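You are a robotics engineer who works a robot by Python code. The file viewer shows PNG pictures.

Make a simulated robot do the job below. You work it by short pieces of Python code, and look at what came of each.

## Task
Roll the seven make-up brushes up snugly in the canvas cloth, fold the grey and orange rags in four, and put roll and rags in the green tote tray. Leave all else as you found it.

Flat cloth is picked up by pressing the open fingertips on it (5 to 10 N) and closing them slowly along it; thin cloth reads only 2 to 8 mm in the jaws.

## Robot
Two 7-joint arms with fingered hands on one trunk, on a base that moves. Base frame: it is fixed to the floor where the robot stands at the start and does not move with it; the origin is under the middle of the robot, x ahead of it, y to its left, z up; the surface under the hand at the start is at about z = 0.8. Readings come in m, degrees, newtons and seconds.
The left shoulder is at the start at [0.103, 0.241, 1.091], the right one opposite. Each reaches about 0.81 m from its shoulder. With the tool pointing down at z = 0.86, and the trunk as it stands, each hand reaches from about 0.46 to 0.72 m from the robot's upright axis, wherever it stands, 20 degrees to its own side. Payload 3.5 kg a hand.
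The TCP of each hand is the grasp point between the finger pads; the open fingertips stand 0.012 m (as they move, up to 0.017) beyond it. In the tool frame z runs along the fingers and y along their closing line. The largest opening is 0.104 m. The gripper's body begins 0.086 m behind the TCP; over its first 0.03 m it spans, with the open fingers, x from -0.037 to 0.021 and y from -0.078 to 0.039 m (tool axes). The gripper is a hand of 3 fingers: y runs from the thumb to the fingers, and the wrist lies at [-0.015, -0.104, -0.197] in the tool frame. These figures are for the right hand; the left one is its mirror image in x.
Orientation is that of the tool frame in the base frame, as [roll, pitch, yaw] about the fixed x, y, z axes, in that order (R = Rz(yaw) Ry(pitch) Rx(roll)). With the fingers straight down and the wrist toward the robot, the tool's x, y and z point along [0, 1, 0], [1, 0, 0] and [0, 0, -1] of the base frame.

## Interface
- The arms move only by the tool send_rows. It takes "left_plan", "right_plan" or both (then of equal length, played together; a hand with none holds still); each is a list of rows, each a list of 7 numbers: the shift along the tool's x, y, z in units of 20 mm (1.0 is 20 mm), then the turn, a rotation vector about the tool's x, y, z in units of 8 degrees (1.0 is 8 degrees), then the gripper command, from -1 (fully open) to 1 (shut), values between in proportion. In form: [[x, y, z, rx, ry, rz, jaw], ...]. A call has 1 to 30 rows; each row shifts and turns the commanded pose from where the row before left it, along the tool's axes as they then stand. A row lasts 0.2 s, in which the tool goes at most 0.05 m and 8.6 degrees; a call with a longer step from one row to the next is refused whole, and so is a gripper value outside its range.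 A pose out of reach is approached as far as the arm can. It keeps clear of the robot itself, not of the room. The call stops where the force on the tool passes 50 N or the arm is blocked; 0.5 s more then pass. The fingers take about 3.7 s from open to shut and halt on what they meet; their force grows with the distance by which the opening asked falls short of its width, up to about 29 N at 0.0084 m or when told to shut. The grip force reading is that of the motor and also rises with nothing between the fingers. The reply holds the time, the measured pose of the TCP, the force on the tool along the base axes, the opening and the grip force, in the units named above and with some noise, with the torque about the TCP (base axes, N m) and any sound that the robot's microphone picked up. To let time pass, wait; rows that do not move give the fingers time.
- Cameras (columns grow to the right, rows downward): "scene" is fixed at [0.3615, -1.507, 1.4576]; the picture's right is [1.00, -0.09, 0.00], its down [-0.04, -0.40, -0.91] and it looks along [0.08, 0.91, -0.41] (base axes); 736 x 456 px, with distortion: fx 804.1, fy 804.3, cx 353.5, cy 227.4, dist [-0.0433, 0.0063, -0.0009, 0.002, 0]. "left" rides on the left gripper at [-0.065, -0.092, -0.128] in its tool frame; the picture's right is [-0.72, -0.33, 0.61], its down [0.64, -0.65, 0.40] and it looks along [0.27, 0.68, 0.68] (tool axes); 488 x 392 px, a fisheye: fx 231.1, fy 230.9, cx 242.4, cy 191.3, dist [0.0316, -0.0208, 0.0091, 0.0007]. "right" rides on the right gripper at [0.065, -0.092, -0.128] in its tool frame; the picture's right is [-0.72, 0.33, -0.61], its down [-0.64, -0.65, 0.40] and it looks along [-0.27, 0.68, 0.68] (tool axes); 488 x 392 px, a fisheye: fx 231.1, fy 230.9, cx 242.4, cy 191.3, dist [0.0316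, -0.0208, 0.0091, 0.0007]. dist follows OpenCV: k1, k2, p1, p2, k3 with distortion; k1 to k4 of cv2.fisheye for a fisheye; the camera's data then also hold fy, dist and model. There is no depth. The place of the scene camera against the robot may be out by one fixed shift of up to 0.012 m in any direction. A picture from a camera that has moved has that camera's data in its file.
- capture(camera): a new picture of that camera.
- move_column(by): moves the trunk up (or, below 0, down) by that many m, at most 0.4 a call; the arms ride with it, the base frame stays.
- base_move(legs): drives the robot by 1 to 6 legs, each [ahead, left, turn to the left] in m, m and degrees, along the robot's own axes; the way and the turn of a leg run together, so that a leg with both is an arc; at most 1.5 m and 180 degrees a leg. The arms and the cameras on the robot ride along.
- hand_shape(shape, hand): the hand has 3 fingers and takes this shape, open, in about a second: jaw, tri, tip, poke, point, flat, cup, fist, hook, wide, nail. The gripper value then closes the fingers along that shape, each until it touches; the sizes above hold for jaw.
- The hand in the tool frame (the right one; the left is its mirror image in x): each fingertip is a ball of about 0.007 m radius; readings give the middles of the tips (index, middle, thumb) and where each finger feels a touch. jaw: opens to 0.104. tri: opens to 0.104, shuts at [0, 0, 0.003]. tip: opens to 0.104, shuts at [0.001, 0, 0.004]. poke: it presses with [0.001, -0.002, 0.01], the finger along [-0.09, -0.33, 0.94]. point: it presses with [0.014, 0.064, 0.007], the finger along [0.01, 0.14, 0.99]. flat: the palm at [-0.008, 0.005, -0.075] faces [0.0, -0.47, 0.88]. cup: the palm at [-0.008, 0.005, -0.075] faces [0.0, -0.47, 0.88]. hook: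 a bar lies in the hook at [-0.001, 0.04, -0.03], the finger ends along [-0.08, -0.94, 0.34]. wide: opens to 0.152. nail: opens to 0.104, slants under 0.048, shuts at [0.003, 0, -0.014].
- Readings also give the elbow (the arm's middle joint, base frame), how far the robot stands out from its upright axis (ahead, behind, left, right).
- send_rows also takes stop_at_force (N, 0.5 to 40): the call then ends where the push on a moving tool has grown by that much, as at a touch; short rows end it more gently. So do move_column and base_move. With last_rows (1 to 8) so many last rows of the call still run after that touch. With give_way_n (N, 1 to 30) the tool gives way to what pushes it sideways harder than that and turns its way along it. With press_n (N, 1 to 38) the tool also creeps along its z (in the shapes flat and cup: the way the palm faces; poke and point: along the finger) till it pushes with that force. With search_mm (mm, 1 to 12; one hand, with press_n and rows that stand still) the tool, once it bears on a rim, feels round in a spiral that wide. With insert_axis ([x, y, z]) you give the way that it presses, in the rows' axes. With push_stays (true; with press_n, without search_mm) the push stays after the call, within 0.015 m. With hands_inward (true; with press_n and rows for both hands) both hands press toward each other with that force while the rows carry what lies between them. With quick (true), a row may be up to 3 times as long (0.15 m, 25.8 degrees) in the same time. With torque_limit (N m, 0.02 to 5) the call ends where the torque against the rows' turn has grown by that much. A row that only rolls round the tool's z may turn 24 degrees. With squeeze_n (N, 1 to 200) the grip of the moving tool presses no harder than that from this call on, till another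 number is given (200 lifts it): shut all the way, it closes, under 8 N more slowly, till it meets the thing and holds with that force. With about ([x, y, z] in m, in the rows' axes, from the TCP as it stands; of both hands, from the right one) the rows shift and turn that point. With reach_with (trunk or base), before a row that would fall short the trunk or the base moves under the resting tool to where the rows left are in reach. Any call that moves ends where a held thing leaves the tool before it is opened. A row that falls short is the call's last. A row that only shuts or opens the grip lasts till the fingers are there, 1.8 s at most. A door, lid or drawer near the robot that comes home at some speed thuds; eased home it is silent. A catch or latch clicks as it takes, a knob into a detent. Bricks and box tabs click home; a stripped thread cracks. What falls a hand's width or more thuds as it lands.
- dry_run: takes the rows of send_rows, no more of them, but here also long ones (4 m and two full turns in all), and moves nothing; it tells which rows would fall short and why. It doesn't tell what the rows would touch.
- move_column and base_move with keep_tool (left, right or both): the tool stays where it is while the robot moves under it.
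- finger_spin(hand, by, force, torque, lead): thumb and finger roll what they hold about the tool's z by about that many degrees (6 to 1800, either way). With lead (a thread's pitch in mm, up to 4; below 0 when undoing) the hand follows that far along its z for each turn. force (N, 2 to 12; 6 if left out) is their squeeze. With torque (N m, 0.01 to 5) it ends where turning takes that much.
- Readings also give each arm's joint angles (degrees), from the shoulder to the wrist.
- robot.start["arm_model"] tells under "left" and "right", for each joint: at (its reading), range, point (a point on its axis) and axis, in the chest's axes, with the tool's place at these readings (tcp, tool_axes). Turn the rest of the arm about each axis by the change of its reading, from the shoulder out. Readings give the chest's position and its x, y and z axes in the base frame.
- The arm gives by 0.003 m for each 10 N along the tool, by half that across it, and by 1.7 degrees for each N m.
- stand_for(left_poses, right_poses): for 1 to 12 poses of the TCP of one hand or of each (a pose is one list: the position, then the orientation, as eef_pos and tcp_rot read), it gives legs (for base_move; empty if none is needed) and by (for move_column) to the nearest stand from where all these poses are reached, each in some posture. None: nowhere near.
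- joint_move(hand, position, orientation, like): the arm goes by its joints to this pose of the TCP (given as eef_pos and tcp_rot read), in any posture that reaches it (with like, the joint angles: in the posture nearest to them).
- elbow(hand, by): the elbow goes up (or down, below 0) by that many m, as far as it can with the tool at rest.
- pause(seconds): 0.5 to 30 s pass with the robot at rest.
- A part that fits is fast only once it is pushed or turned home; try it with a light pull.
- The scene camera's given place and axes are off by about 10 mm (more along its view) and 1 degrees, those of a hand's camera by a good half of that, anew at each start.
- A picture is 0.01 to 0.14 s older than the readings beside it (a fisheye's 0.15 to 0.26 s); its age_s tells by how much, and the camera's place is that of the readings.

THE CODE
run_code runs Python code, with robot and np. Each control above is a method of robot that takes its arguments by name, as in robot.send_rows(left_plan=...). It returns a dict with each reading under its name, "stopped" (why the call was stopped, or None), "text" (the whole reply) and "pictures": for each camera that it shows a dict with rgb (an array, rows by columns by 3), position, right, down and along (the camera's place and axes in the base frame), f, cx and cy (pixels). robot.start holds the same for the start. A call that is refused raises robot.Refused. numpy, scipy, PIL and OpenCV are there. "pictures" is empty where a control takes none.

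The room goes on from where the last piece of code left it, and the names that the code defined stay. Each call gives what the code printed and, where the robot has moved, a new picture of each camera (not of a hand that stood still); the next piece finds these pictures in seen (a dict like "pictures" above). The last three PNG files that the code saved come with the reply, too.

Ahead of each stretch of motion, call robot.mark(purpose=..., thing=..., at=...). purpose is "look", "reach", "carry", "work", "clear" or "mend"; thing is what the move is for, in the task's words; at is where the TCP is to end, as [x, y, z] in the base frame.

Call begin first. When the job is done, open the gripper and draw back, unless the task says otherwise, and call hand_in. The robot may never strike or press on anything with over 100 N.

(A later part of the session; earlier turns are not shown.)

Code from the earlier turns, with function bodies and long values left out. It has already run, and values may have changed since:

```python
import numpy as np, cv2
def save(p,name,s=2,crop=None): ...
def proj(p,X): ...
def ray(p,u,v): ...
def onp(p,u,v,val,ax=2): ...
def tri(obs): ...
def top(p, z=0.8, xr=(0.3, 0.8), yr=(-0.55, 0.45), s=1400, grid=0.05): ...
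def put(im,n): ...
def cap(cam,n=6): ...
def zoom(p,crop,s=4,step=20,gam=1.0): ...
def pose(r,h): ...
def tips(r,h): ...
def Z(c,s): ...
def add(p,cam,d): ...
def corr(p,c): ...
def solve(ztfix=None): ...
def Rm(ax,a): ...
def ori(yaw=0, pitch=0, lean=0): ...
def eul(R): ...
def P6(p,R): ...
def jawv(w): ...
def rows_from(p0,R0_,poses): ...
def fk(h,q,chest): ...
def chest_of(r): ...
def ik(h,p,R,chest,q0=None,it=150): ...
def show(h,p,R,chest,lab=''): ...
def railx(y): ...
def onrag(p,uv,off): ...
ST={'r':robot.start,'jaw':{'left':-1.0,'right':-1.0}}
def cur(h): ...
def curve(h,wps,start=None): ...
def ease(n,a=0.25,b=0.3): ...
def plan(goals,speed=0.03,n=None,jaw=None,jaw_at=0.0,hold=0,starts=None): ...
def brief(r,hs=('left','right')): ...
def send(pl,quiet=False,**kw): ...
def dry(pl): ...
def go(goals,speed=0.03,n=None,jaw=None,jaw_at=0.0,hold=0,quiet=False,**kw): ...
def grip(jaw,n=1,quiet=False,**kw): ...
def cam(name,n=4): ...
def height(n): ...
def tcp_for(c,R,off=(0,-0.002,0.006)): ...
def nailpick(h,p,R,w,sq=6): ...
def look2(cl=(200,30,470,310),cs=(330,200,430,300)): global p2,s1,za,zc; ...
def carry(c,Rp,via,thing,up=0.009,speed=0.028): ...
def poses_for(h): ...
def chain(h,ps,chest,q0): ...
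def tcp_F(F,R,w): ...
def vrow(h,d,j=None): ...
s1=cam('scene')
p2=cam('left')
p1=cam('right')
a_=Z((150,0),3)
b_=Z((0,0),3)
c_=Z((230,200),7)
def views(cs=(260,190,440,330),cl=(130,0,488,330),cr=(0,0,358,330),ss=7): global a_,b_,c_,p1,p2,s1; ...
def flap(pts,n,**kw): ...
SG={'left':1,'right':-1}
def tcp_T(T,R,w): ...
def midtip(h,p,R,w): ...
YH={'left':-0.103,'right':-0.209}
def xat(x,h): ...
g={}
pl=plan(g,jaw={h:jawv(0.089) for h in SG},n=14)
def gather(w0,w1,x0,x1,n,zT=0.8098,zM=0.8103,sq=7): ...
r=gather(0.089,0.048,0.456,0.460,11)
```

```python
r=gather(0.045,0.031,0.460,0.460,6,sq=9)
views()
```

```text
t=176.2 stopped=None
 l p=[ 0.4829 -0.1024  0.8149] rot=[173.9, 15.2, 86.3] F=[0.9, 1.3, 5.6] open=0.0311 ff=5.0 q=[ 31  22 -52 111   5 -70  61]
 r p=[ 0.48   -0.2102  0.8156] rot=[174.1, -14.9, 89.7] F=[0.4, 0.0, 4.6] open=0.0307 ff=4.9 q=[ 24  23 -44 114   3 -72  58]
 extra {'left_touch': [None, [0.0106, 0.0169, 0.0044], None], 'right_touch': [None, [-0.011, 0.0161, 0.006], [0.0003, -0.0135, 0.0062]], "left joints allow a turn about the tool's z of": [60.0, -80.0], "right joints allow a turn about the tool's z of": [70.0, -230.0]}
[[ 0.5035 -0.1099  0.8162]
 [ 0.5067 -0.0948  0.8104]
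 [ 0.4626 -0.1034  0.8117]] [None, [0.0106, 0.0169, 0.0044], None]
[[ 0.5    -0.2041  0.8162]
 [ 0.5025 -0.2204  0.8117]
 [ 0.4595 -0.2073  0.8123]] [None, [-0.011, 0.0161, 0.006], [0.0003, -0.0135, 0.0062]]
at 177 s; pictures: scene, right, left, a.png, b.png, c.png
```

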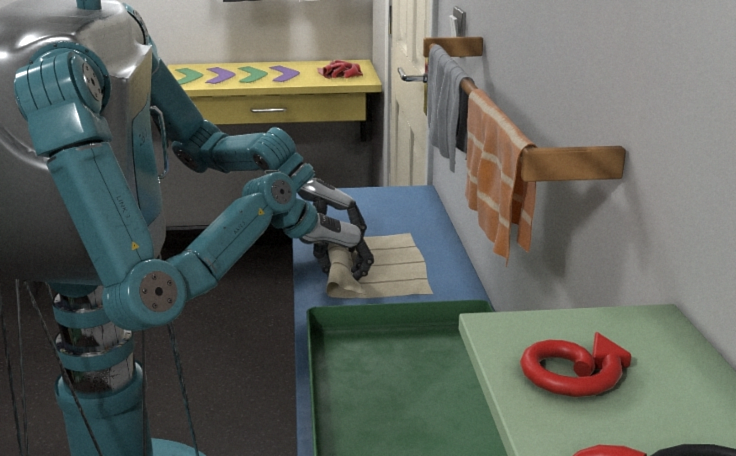

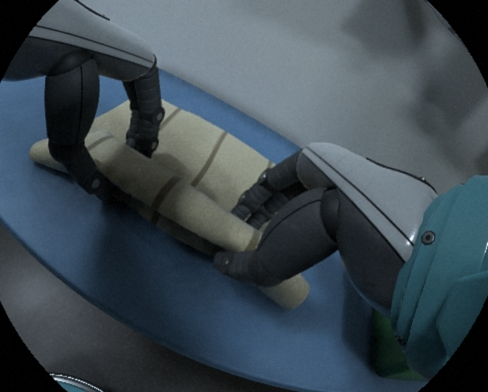

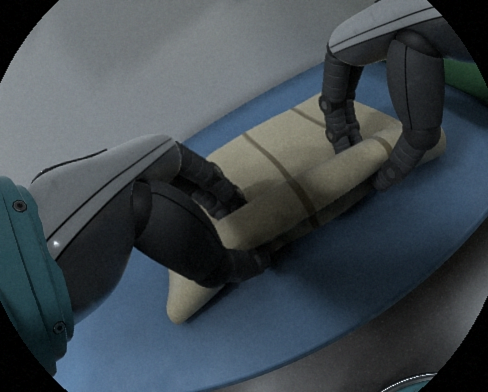

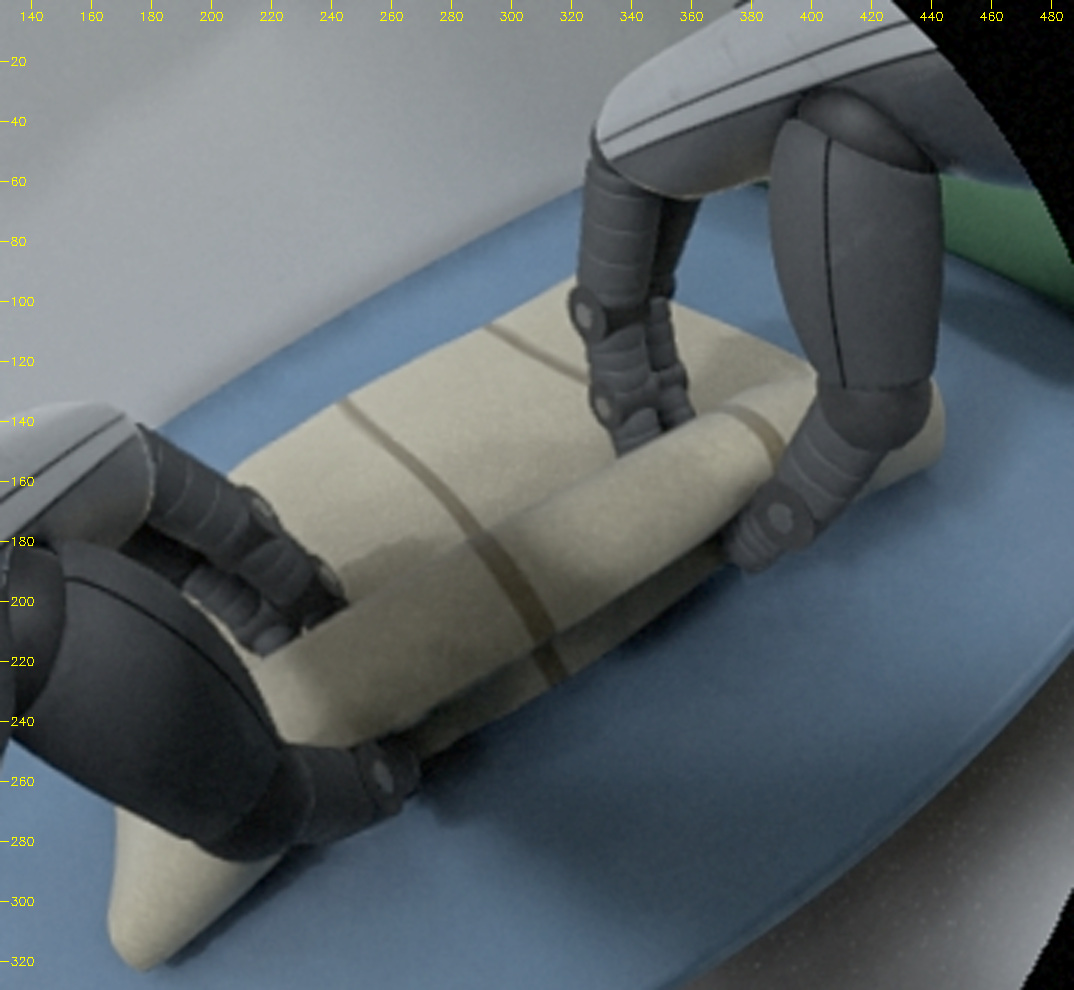

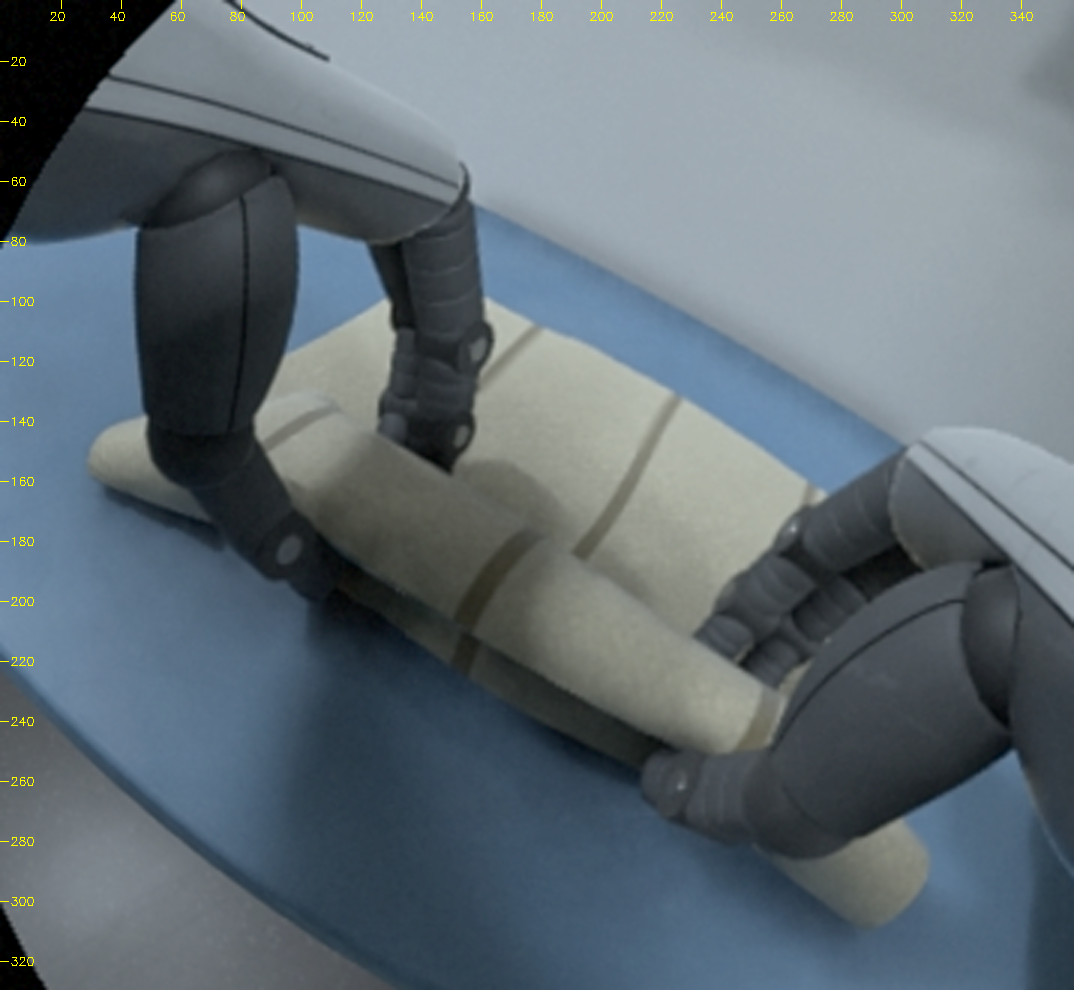

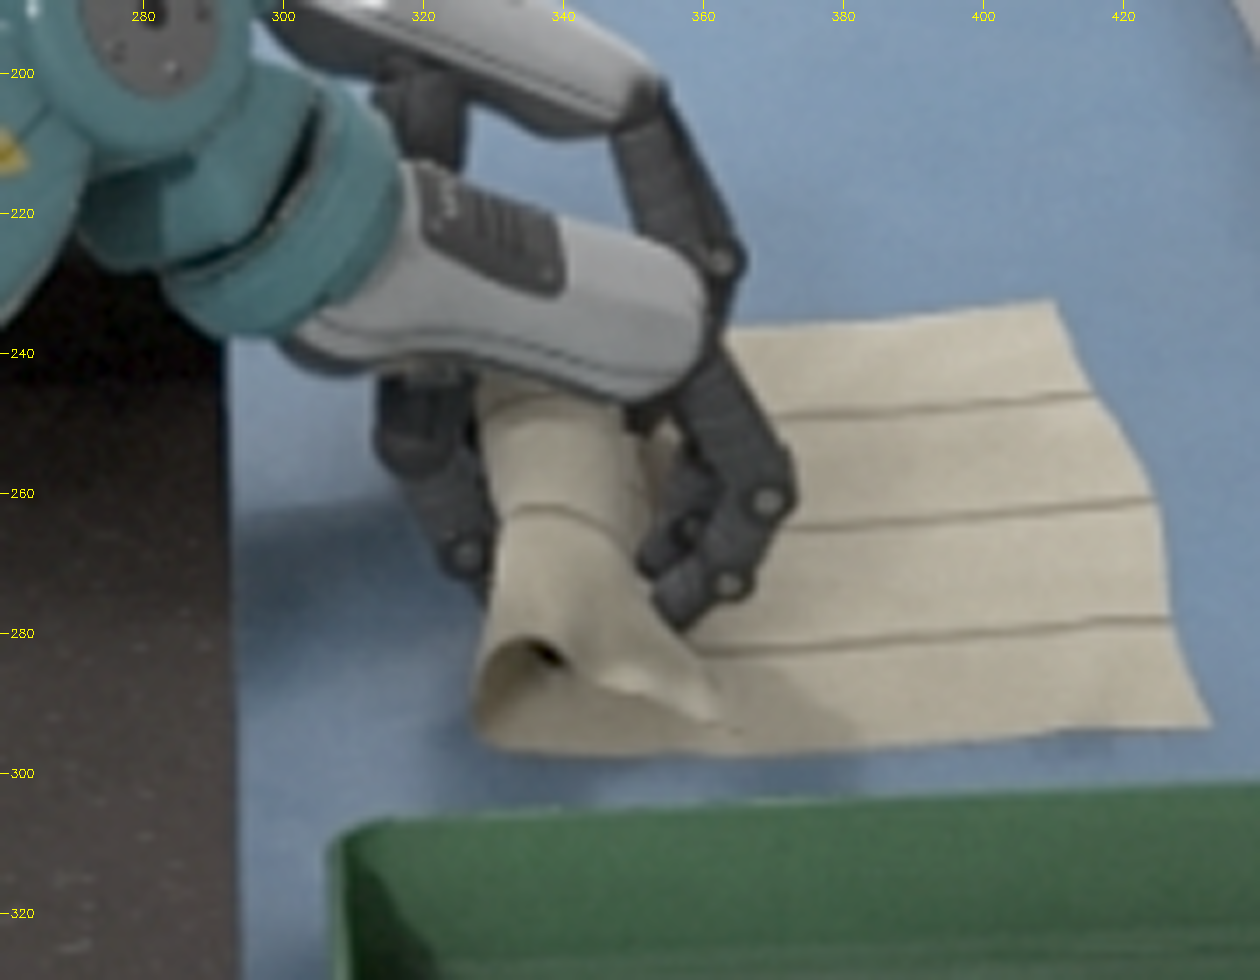

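```python
def regrip_up(h,wopen=0.046,pt1=-33,wclose=0.028,sq=3):
    T=tips(ST['r'],h)[2].copy();T[2]=0.8112;T[0]-=0.0005
    w0=ST['r'][h+'_opening'];seq=[(w0+0.005,-6),(w0+0.010,-6),(wopen,-9),(wopen,-15),(wopen,-22),(wopen,-28),(wopen-0.002,-32),(wopen-0.006,pt1)]
    seq+=[(w,pt1) for w in np.arange(wopen-0.009,wclose-1e-6,-0.003)]
    ps=[]
    for w,pt in seq:
        R=ori(-2,pt,15*SG[h]);ps.append((tcp_T(T,R,w),R,jawv(w)))
    pl={h+'_plan':rows_from(*cur(h),ps)}
    if 'every row' in dry(pl):
        r=send(pl,squeeze_n=sq);print(tips(r,h));return r
r=regrip_up('right')
views()
```

```text
12 rows: every row is in reach
right fingertips at the last pose, as now bent (base frame): [[0.494, -0.203, 0.833], [0.497, -0.219, 0.83], [0.459, -0.207, 0.809]]
t=183.0 stopped=None
 r p=[ 0.4759 -0.209   0.8235] rot=[145.9, -12.3, 96.2] F=[0.4, 0.4, 3.7] open=0.0296 ff=1.5 q=[  9  23 -46 115 -39 -48  73]
 extra {'left_touch': [None, None, [0.0045, -0.0245, 0.0113]], "right joints allow a turn about the tool's z of": [40.0, -250.0]}
[[ 0.4953 -0.2026  0.833 ]
 [ 0.4976 -0.2193  0.8306]
 [ 0.46   -0.2076  0.8105]]
at 184 s; pictures: scene, right, a.png, b.png, c.png
```

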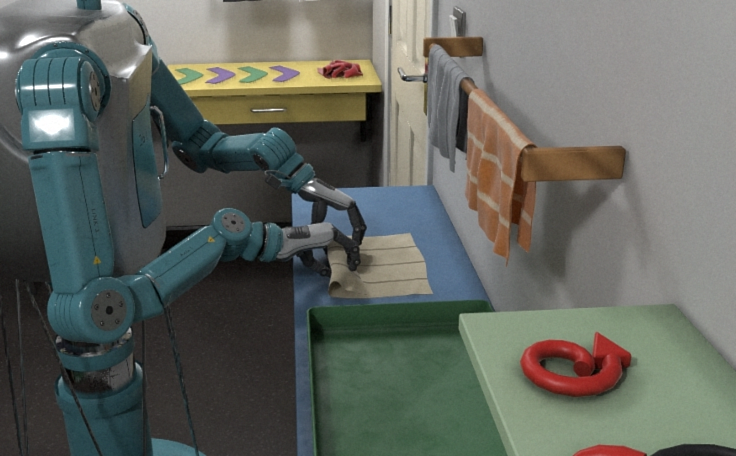

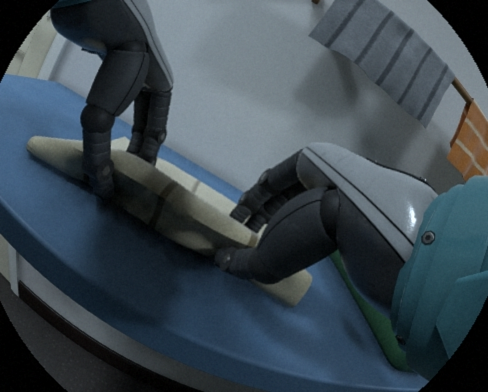

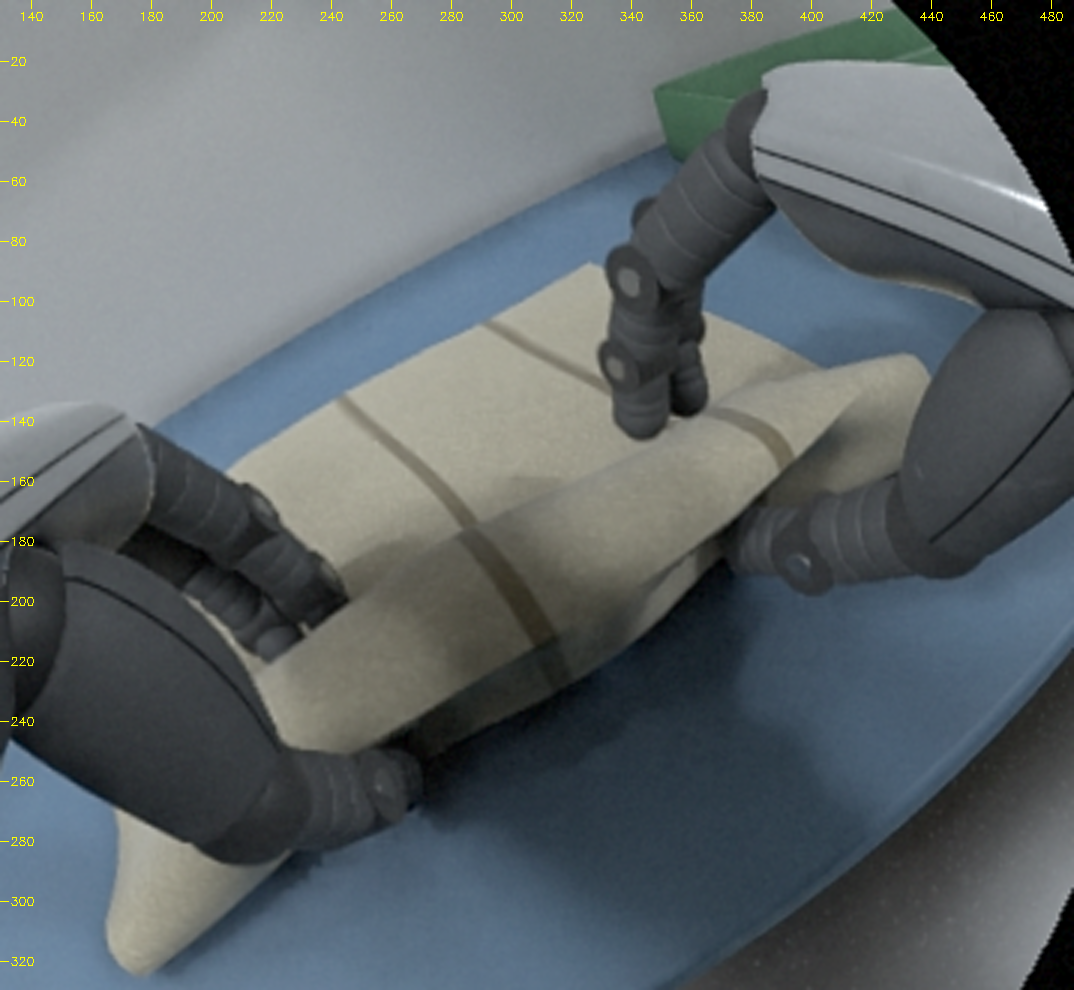

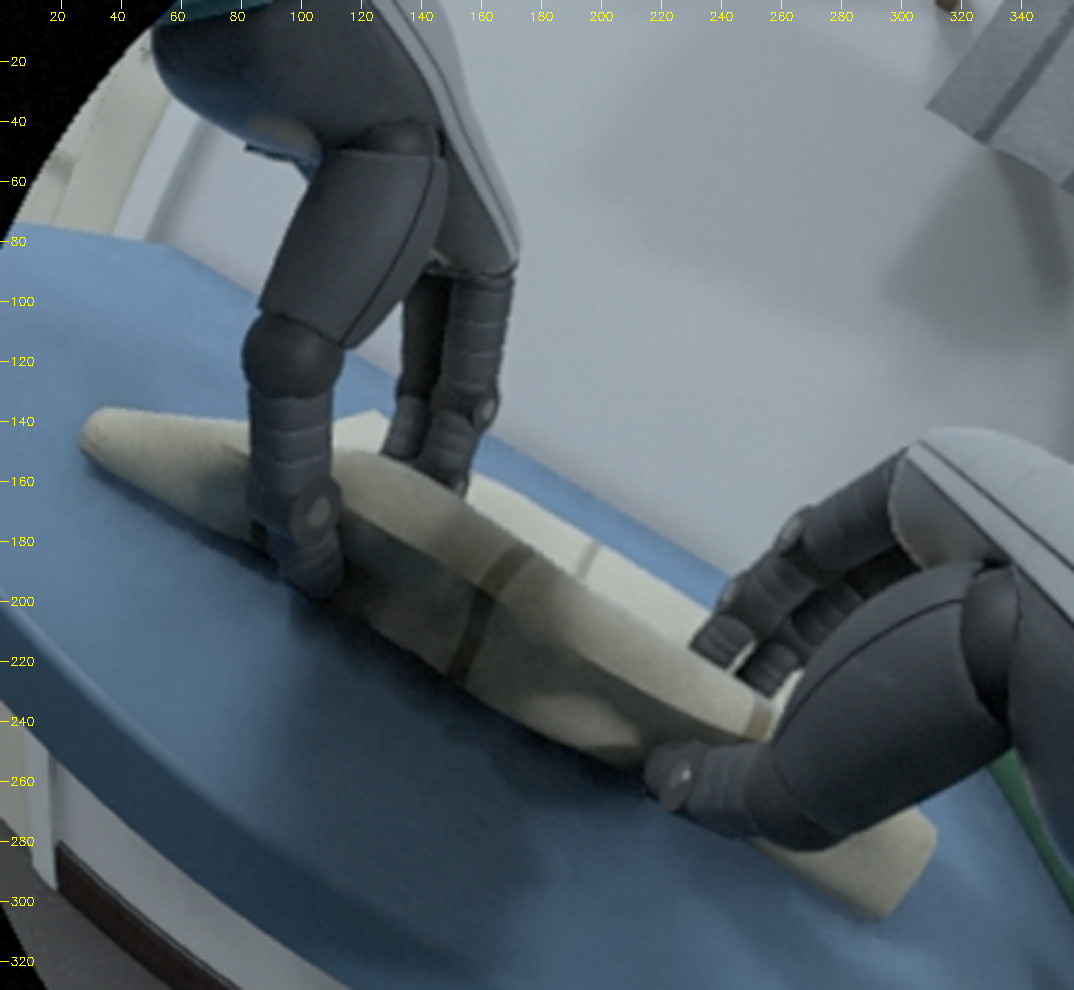

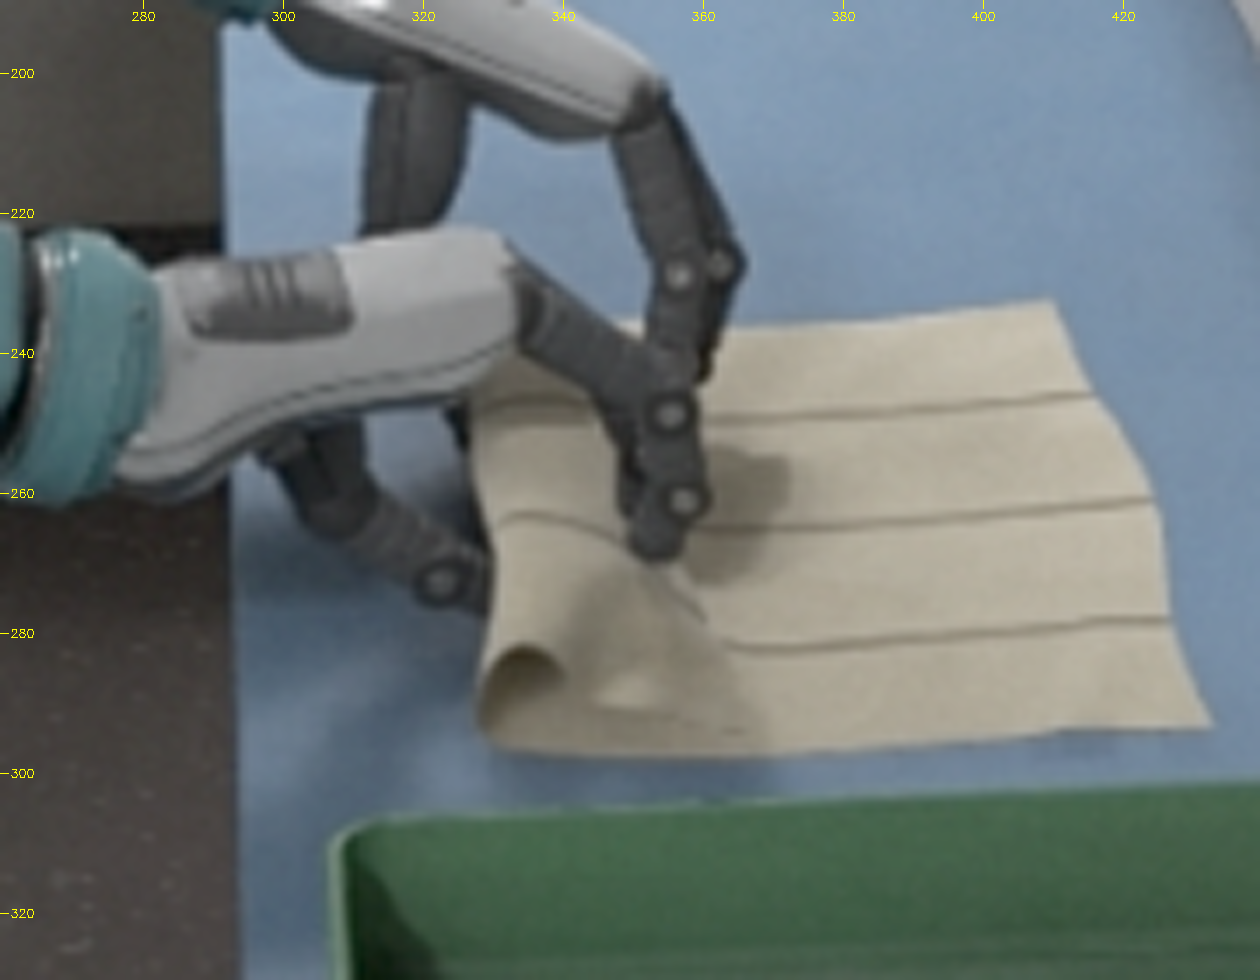

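```python
def tcp_M(h,M,R,w): return np.array(M)-R@np.array([0.011*SG[h],w/2+0.007,0.0038])
def stroke1(u):
    out={}
    pt=-33+55*u;R=ori(-2,pt,-15);w=0.029+0.003*np.sin(np.pi*u)
    c=np.array([0.4787+0.013*u,-0.2085,0.8222+0.001*u])
    out['right']=(c-R@np.array([0,0,0.003]),R,jawv(w))
    v=u**1.5
    pt=-6+28*v;R=ori(-2,pt,15);w=0.031+0.008*np.sin(np.pi*min(1,u**0.6))
    out['left']=(tcp_M('left',[0.5067+0.0095*min(1,u*1.6),-0.0945,0.8112],R,w),R,jawv(w))
    return out
def run_u(f,us,**kw):
    seq=[f(u) for u in us]
    pl={h+'_plan':rows_from(*cur(h),[s[h] for s in seq]) for h in seq[0]}
    if 'every row' in dry(pl):
        r=send(pl,**kw)
        for h in seq[0]: print(tips(r,h))
        return r
for u in (0,0.5,1):
    o=stroke1(u);print(u,[(midtip(h,o[h][0],o[h][1],(1-o[h][2])*0.052),o[h][0]) for h in o])
r=run_u(stroke1,np.linspace(0,0.55,8)[1:],squeeze_n=5)
views()
```

```text
0 [(array([ 0.4983, -0.2196,  0.8309]), array([ 0.4771, -0.2092,  0.8246])), (array([ 0.5067, -0.0945,  0.8112]), array([ 0.4833, -0.1033,  0.8153]))]
0.5 [(array([ 0.5081, -0.2197,  0.8213]), array([ 0.4849, -0.2093,  0.8256])), (array([ 0.5143, -0.0945,  0.8112]), array([ 0.4885, -0.1032,  0.8195]))]
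1 [(array([ 0.5099, -0.2196,  0.8118]), array([ 0.4928, -0.2093,  0.8259])), (array([ 0.5162, -0.0945,  0.8112]), array([ 0.4975, -0.1035,  0.8257]))]
7 rows: every row is in reach
left fingertips at the last pose, as now bent (base frame): [[0.51, -0.111, 0.814], [0.511, -0.095, 0.81], [0.468, -0.104, 0.818]]
right fingertips at the last pose, as now bent (base frame): [[0.506, -0.203, 0.824], [0.506, -0.219, 0.82], [0.467, -0.208, 0.822]]
t=188.6 stopped=None
 r p=[ 0.4855 -0.2095  0.8268] rot=[177.0, -15.0, 88.8] F=[1.3, 0.1, 1.1] open=0.0318 ff=0.1 q=[ 27  22 -43 114   7 -76  57]
 l p=[ 0.4893 -0.1041  0.8197] rot=[-174.9, 14.6, 89.2] F=[0.3, 0.7, -0.1] open=0.0355 ff=2.3 q=[ 37  19 -49 105  18 -78  57]
 extra {'right_touch': [None, [-0.0152, 0.0206, 0.0128], None], "left joints allow a turn about the tool's z of": [150.0, -60.0], "right joints allow a turn about the tool's z of": [70.0, -220.0]}
[[ 0.5086 -0.2022  0.8256]
 [ 0.5083 -0.2204  0.8213]
 [ 0.4619 -0.2086  0.823 ]]
[[ 0.5102 -0.1122  0.8166]
 [ 0.5129 -0.0957  0.8119]
 [ 0.467  -0.1034  0.8189]]
at 189 s; pictures: scene, right, left, a.png, b.png, c.png
```

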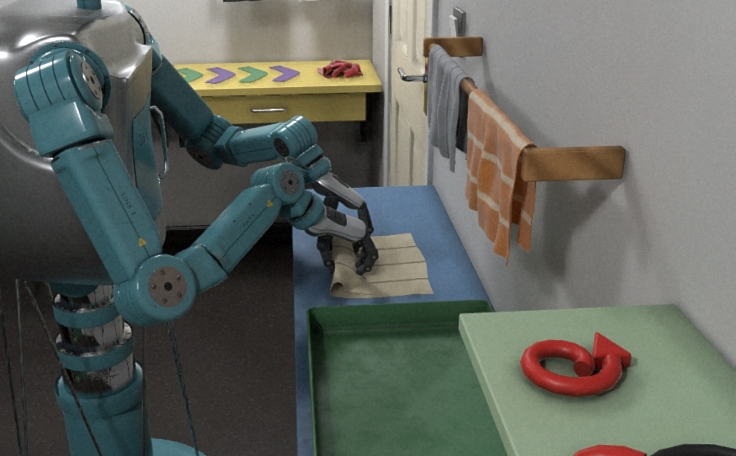

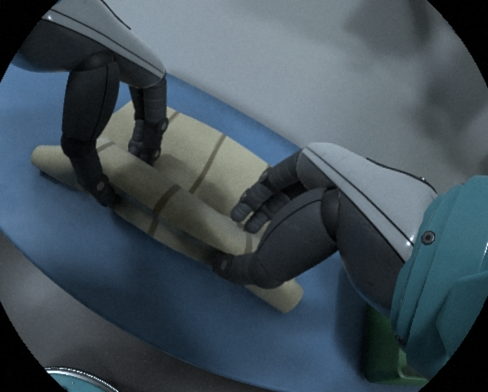

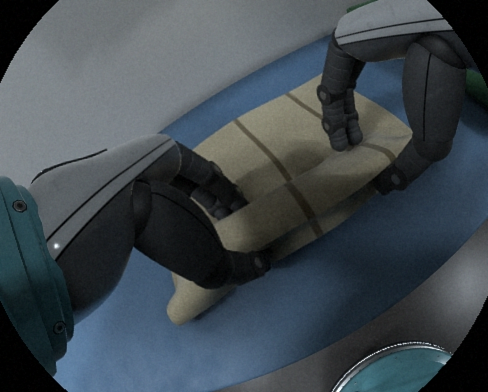

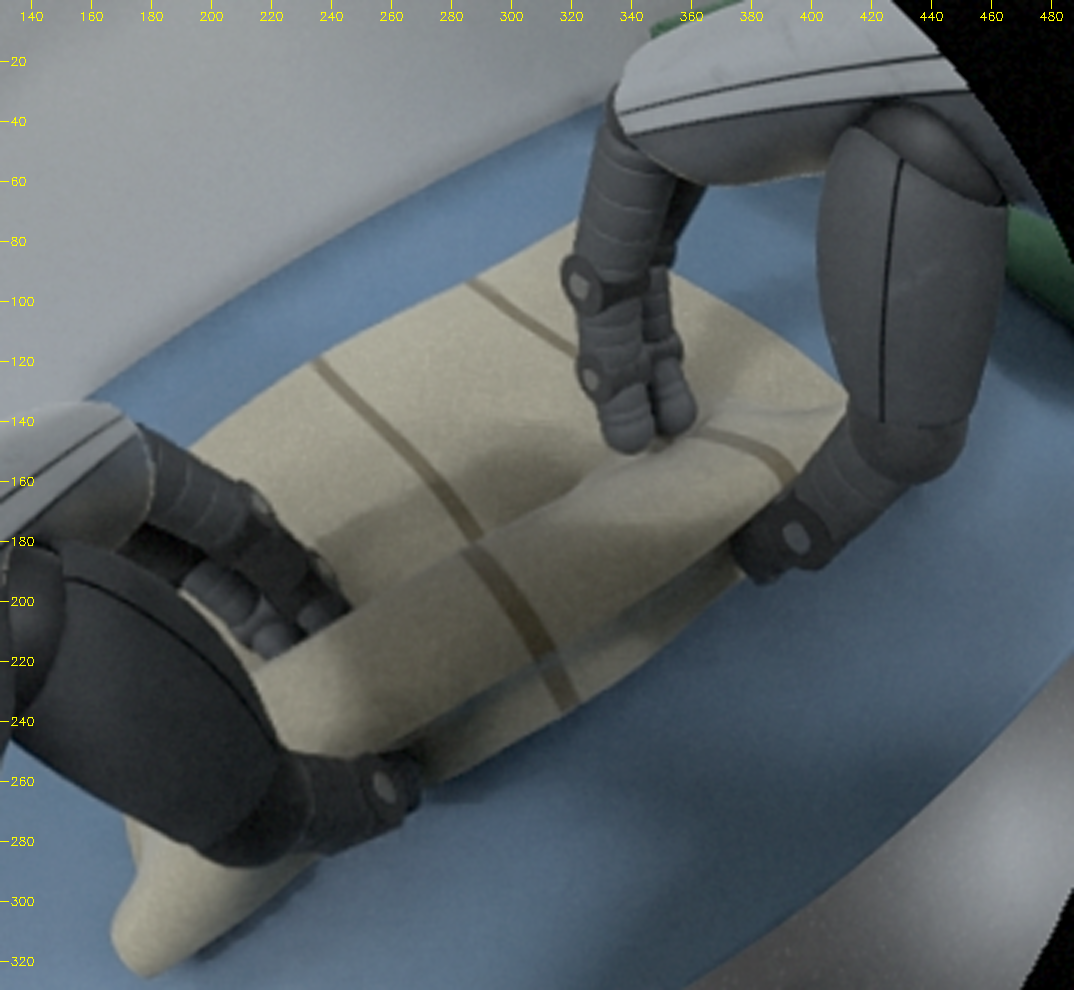

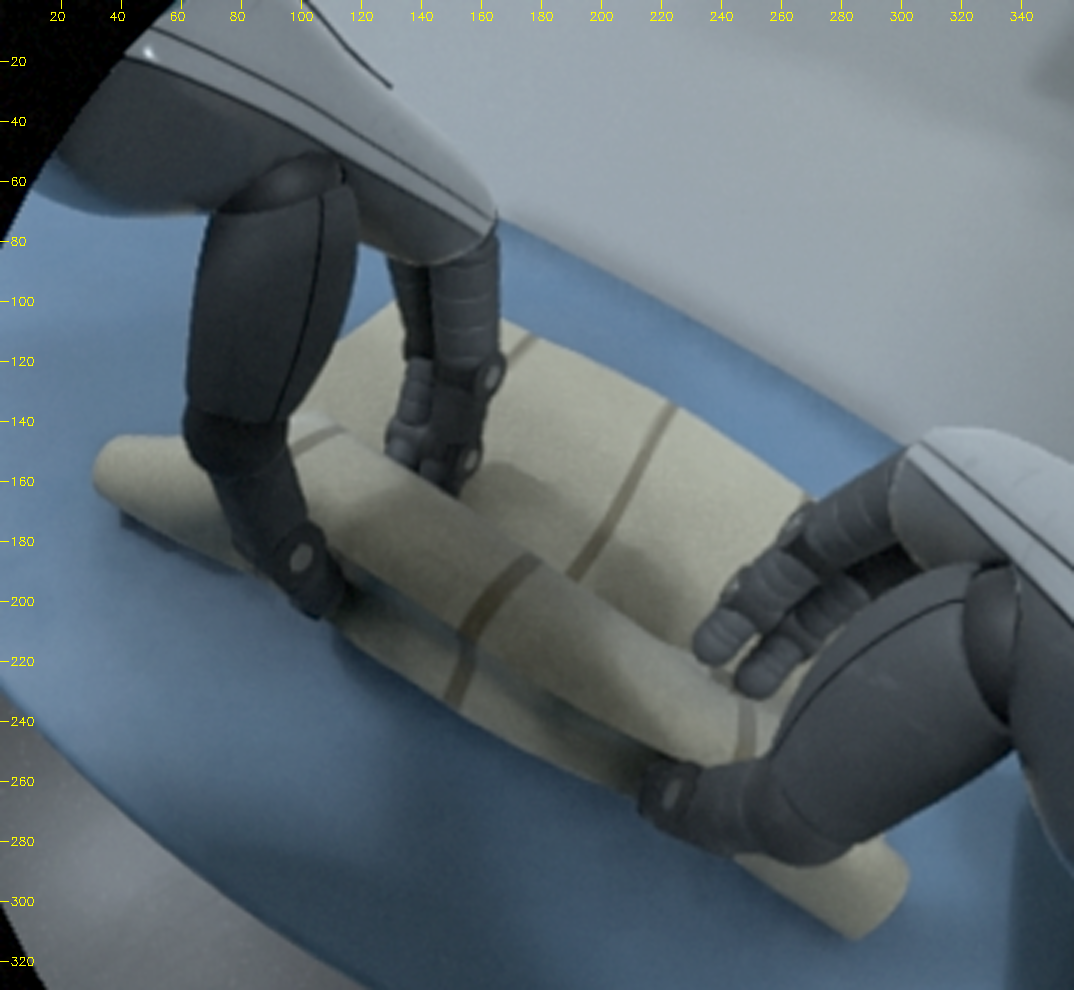

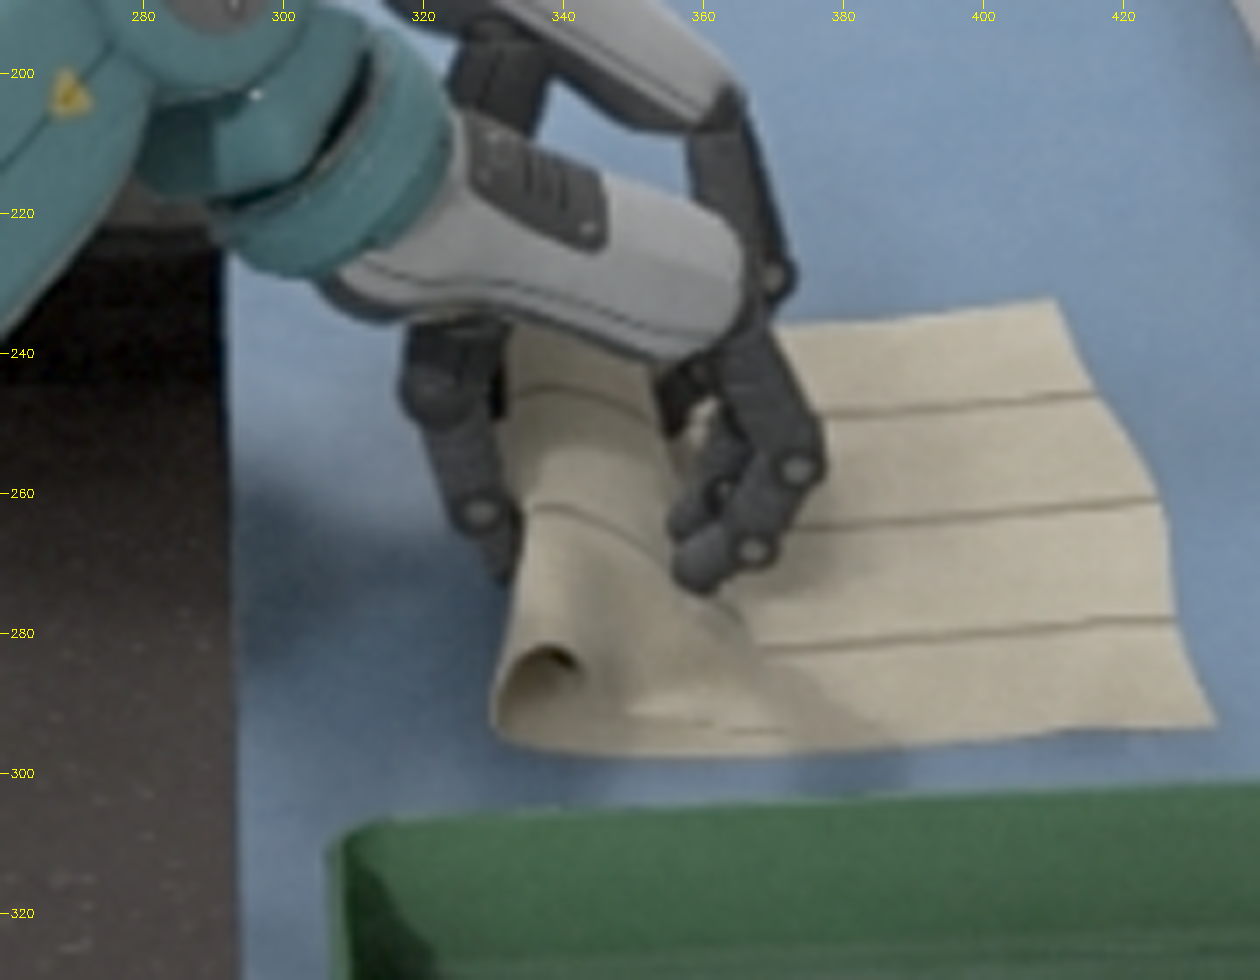

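```python
robot.mark(purpose='work',thing='canvas cloth',at=[0.484,-0.085,0.838])
YH={'left':-0.085,'right':-0.221}
g={}
for h in SG:
    p,R=cur(h);R2=ori(-2,-3,8*SG[h])
    g[h]=[(p+[0,0,0.004],R),(np.array([xat(0.483,h),YH[h],0.838]),R2)]
r=go(g,n=6,jaw={h:jawv(0.046) for h in SG})
for h in SG: print(tips(r,h))
views()
```

```text
t=191.0 stopped=None
 l p=[ 0.4863 -0.0848  0.8372] rot=[177.1, 8.2, 87.8] F=[0.1, 0.8, 0.2] open=0.0444 ff=0.1 q=[ 37  22 -54 112   8 -82  59]
 r p=[ 0.4809 -0.2206  0.8368] rot=[177.4, -8.0, 88.2] F=[1.0, 0.1, 0.7] open=0.0448 ff=0.0 q=[ 30  21 -45 116   4 -85  55]
 extra {"left joints allow a turn about the tool's z of": [220.0, -60.0], "right joints allow a turn about the tool's z of": [60.0, -230.0]}
[[ 0.5163 -0.0917  0.8362]
 [ 0.5165 -0.0754  0.8335]
 [ 0.4562 -0.0846  0.8332]]
[[ 0.5116 -0.2153  0.8349]
 [ 0.5118 -0.2319  0.8326]
 [ 0.4506 -0.2193  0.8321]]
at 191 s; pictures: scene, right, left, a.png, b.png, c.png
```

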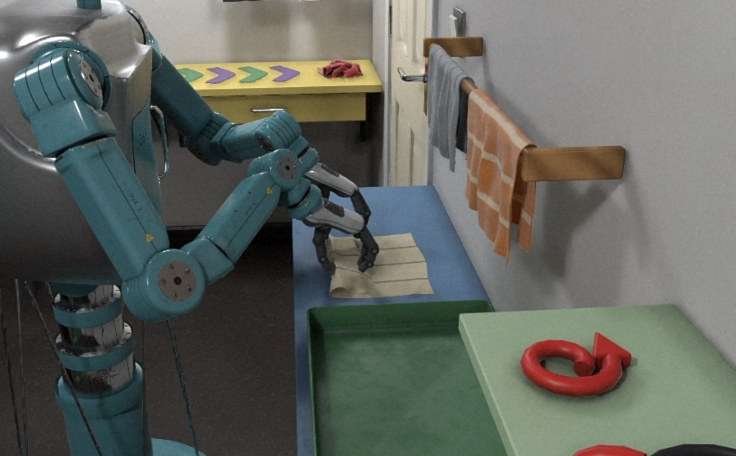

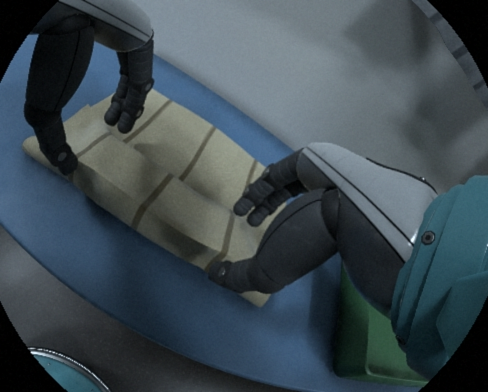

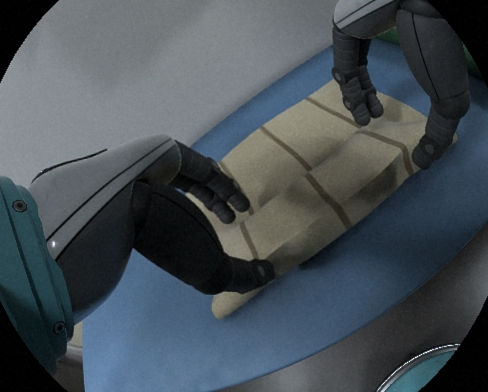

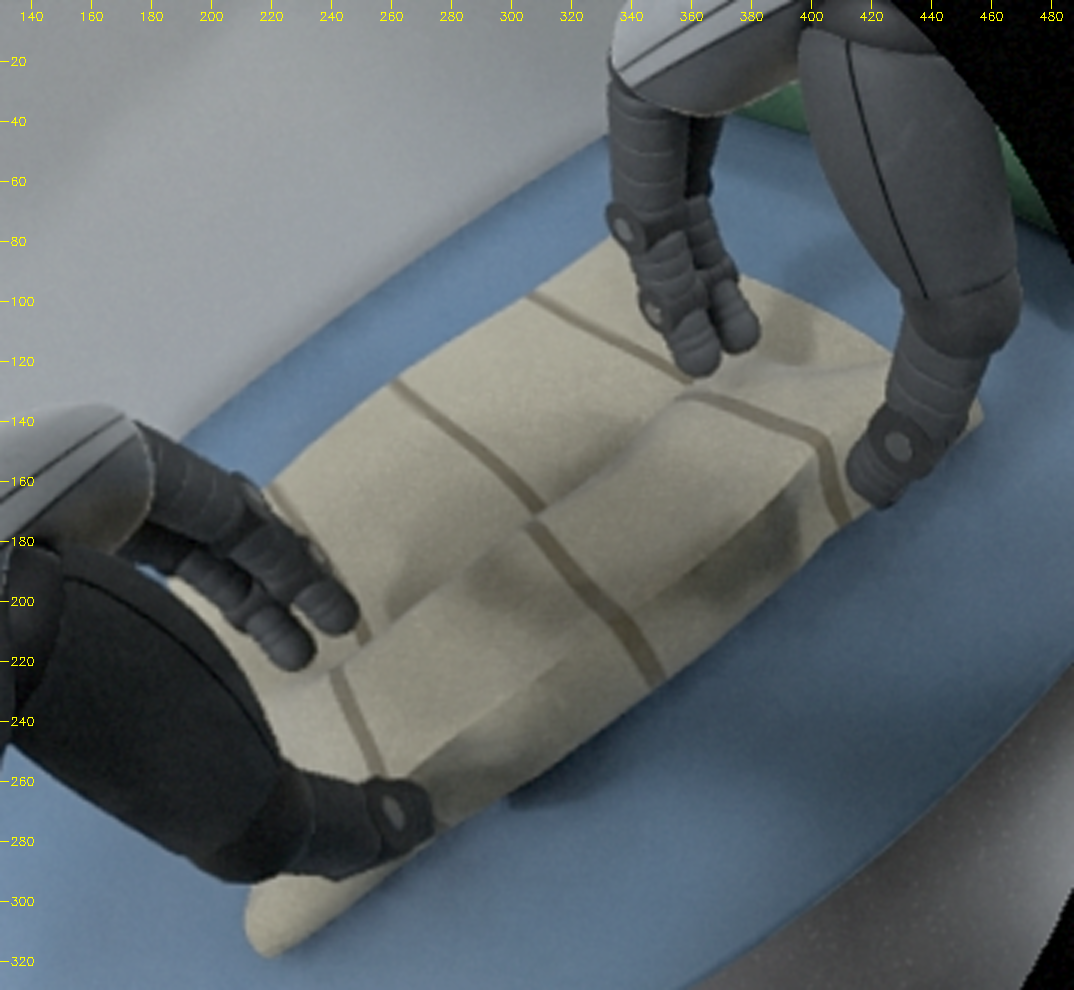

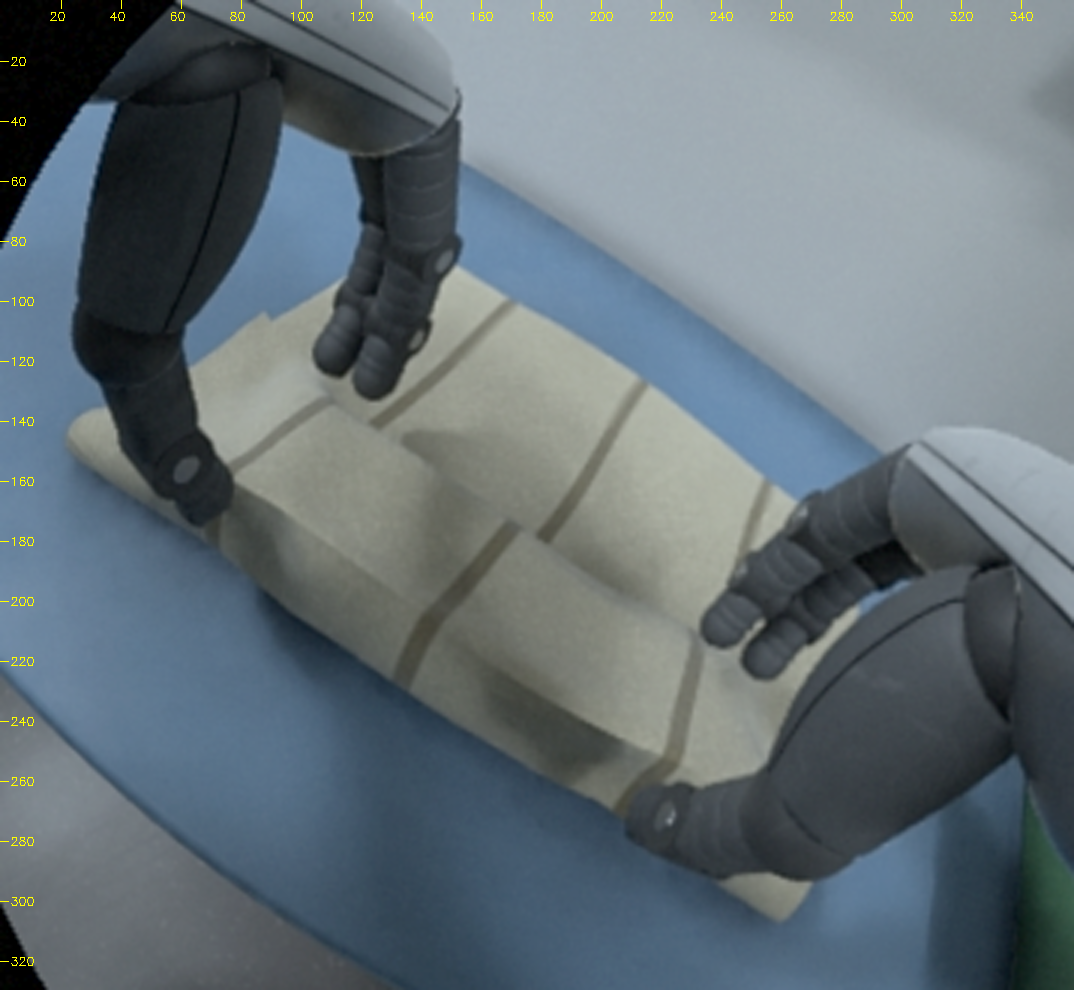

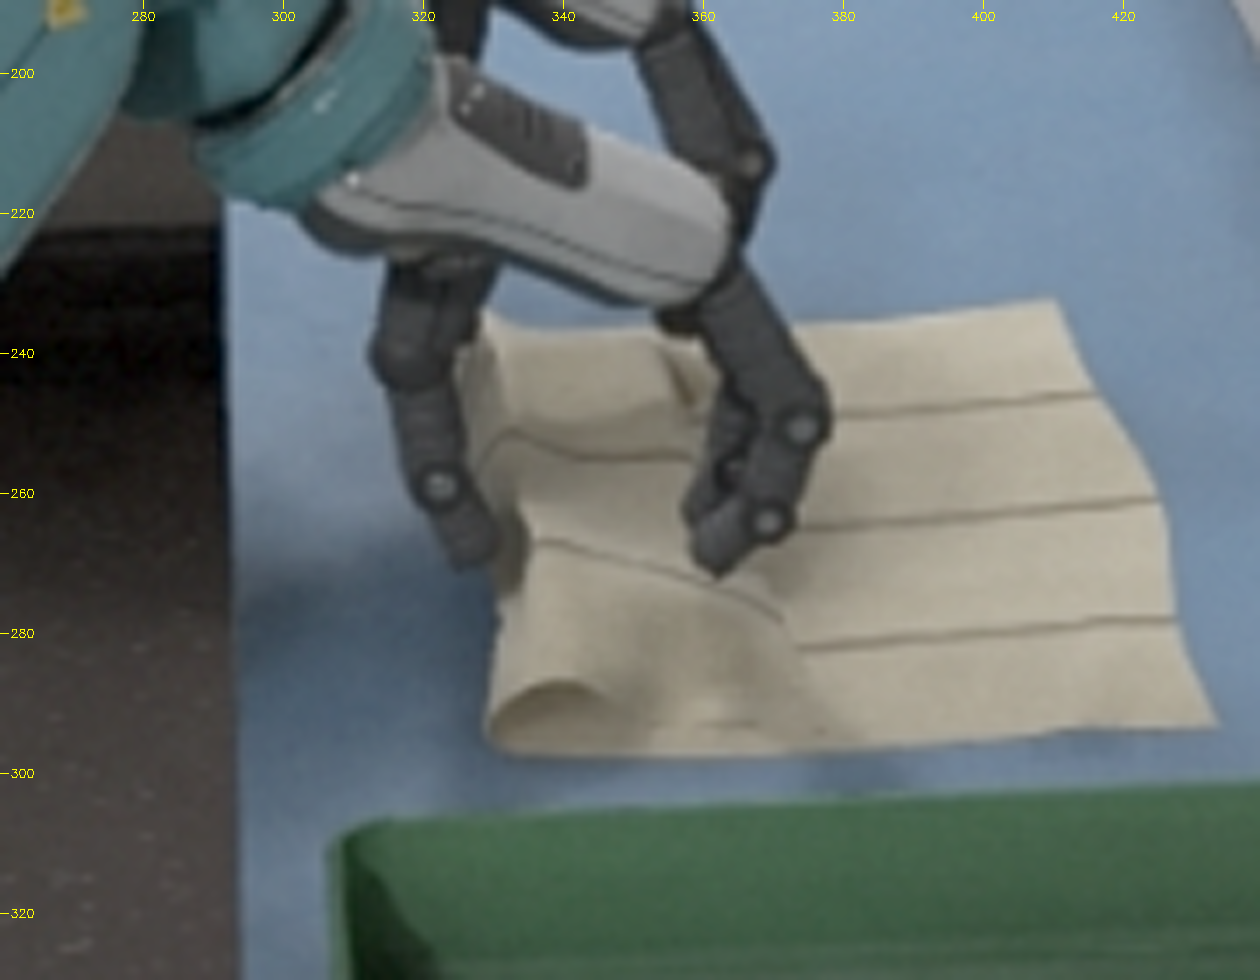

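```python
views()
print(brief(ST['r']))
import inspect
```

```text
t=191.0 stopped=None
 l p=[ 0.4863 -0.0848  0.8372] rot=[177.1, 8.2, 87.8] F=[0.1, 0.8, 0.2] open=0.0444 ff=0.1 q=[ 37  22 -54 112   8 -82  59]
 r p=[ 0.4809 -0.2206  0.8368] rot=[177.4, -8.0, 88.2] F=[1.0, 0.1, 0.7] open=0.0448 ff=0.0 q=[ 30  21 -45 116   4 -85  55]
 extra {"left joints allow a turn about the tool's z of": [220.0, -60.0], "right joints allow a turn about the tool's z of": [60.0, -230.0]}
None
at 191 s; pictures: a.png, b.png, c.png
```

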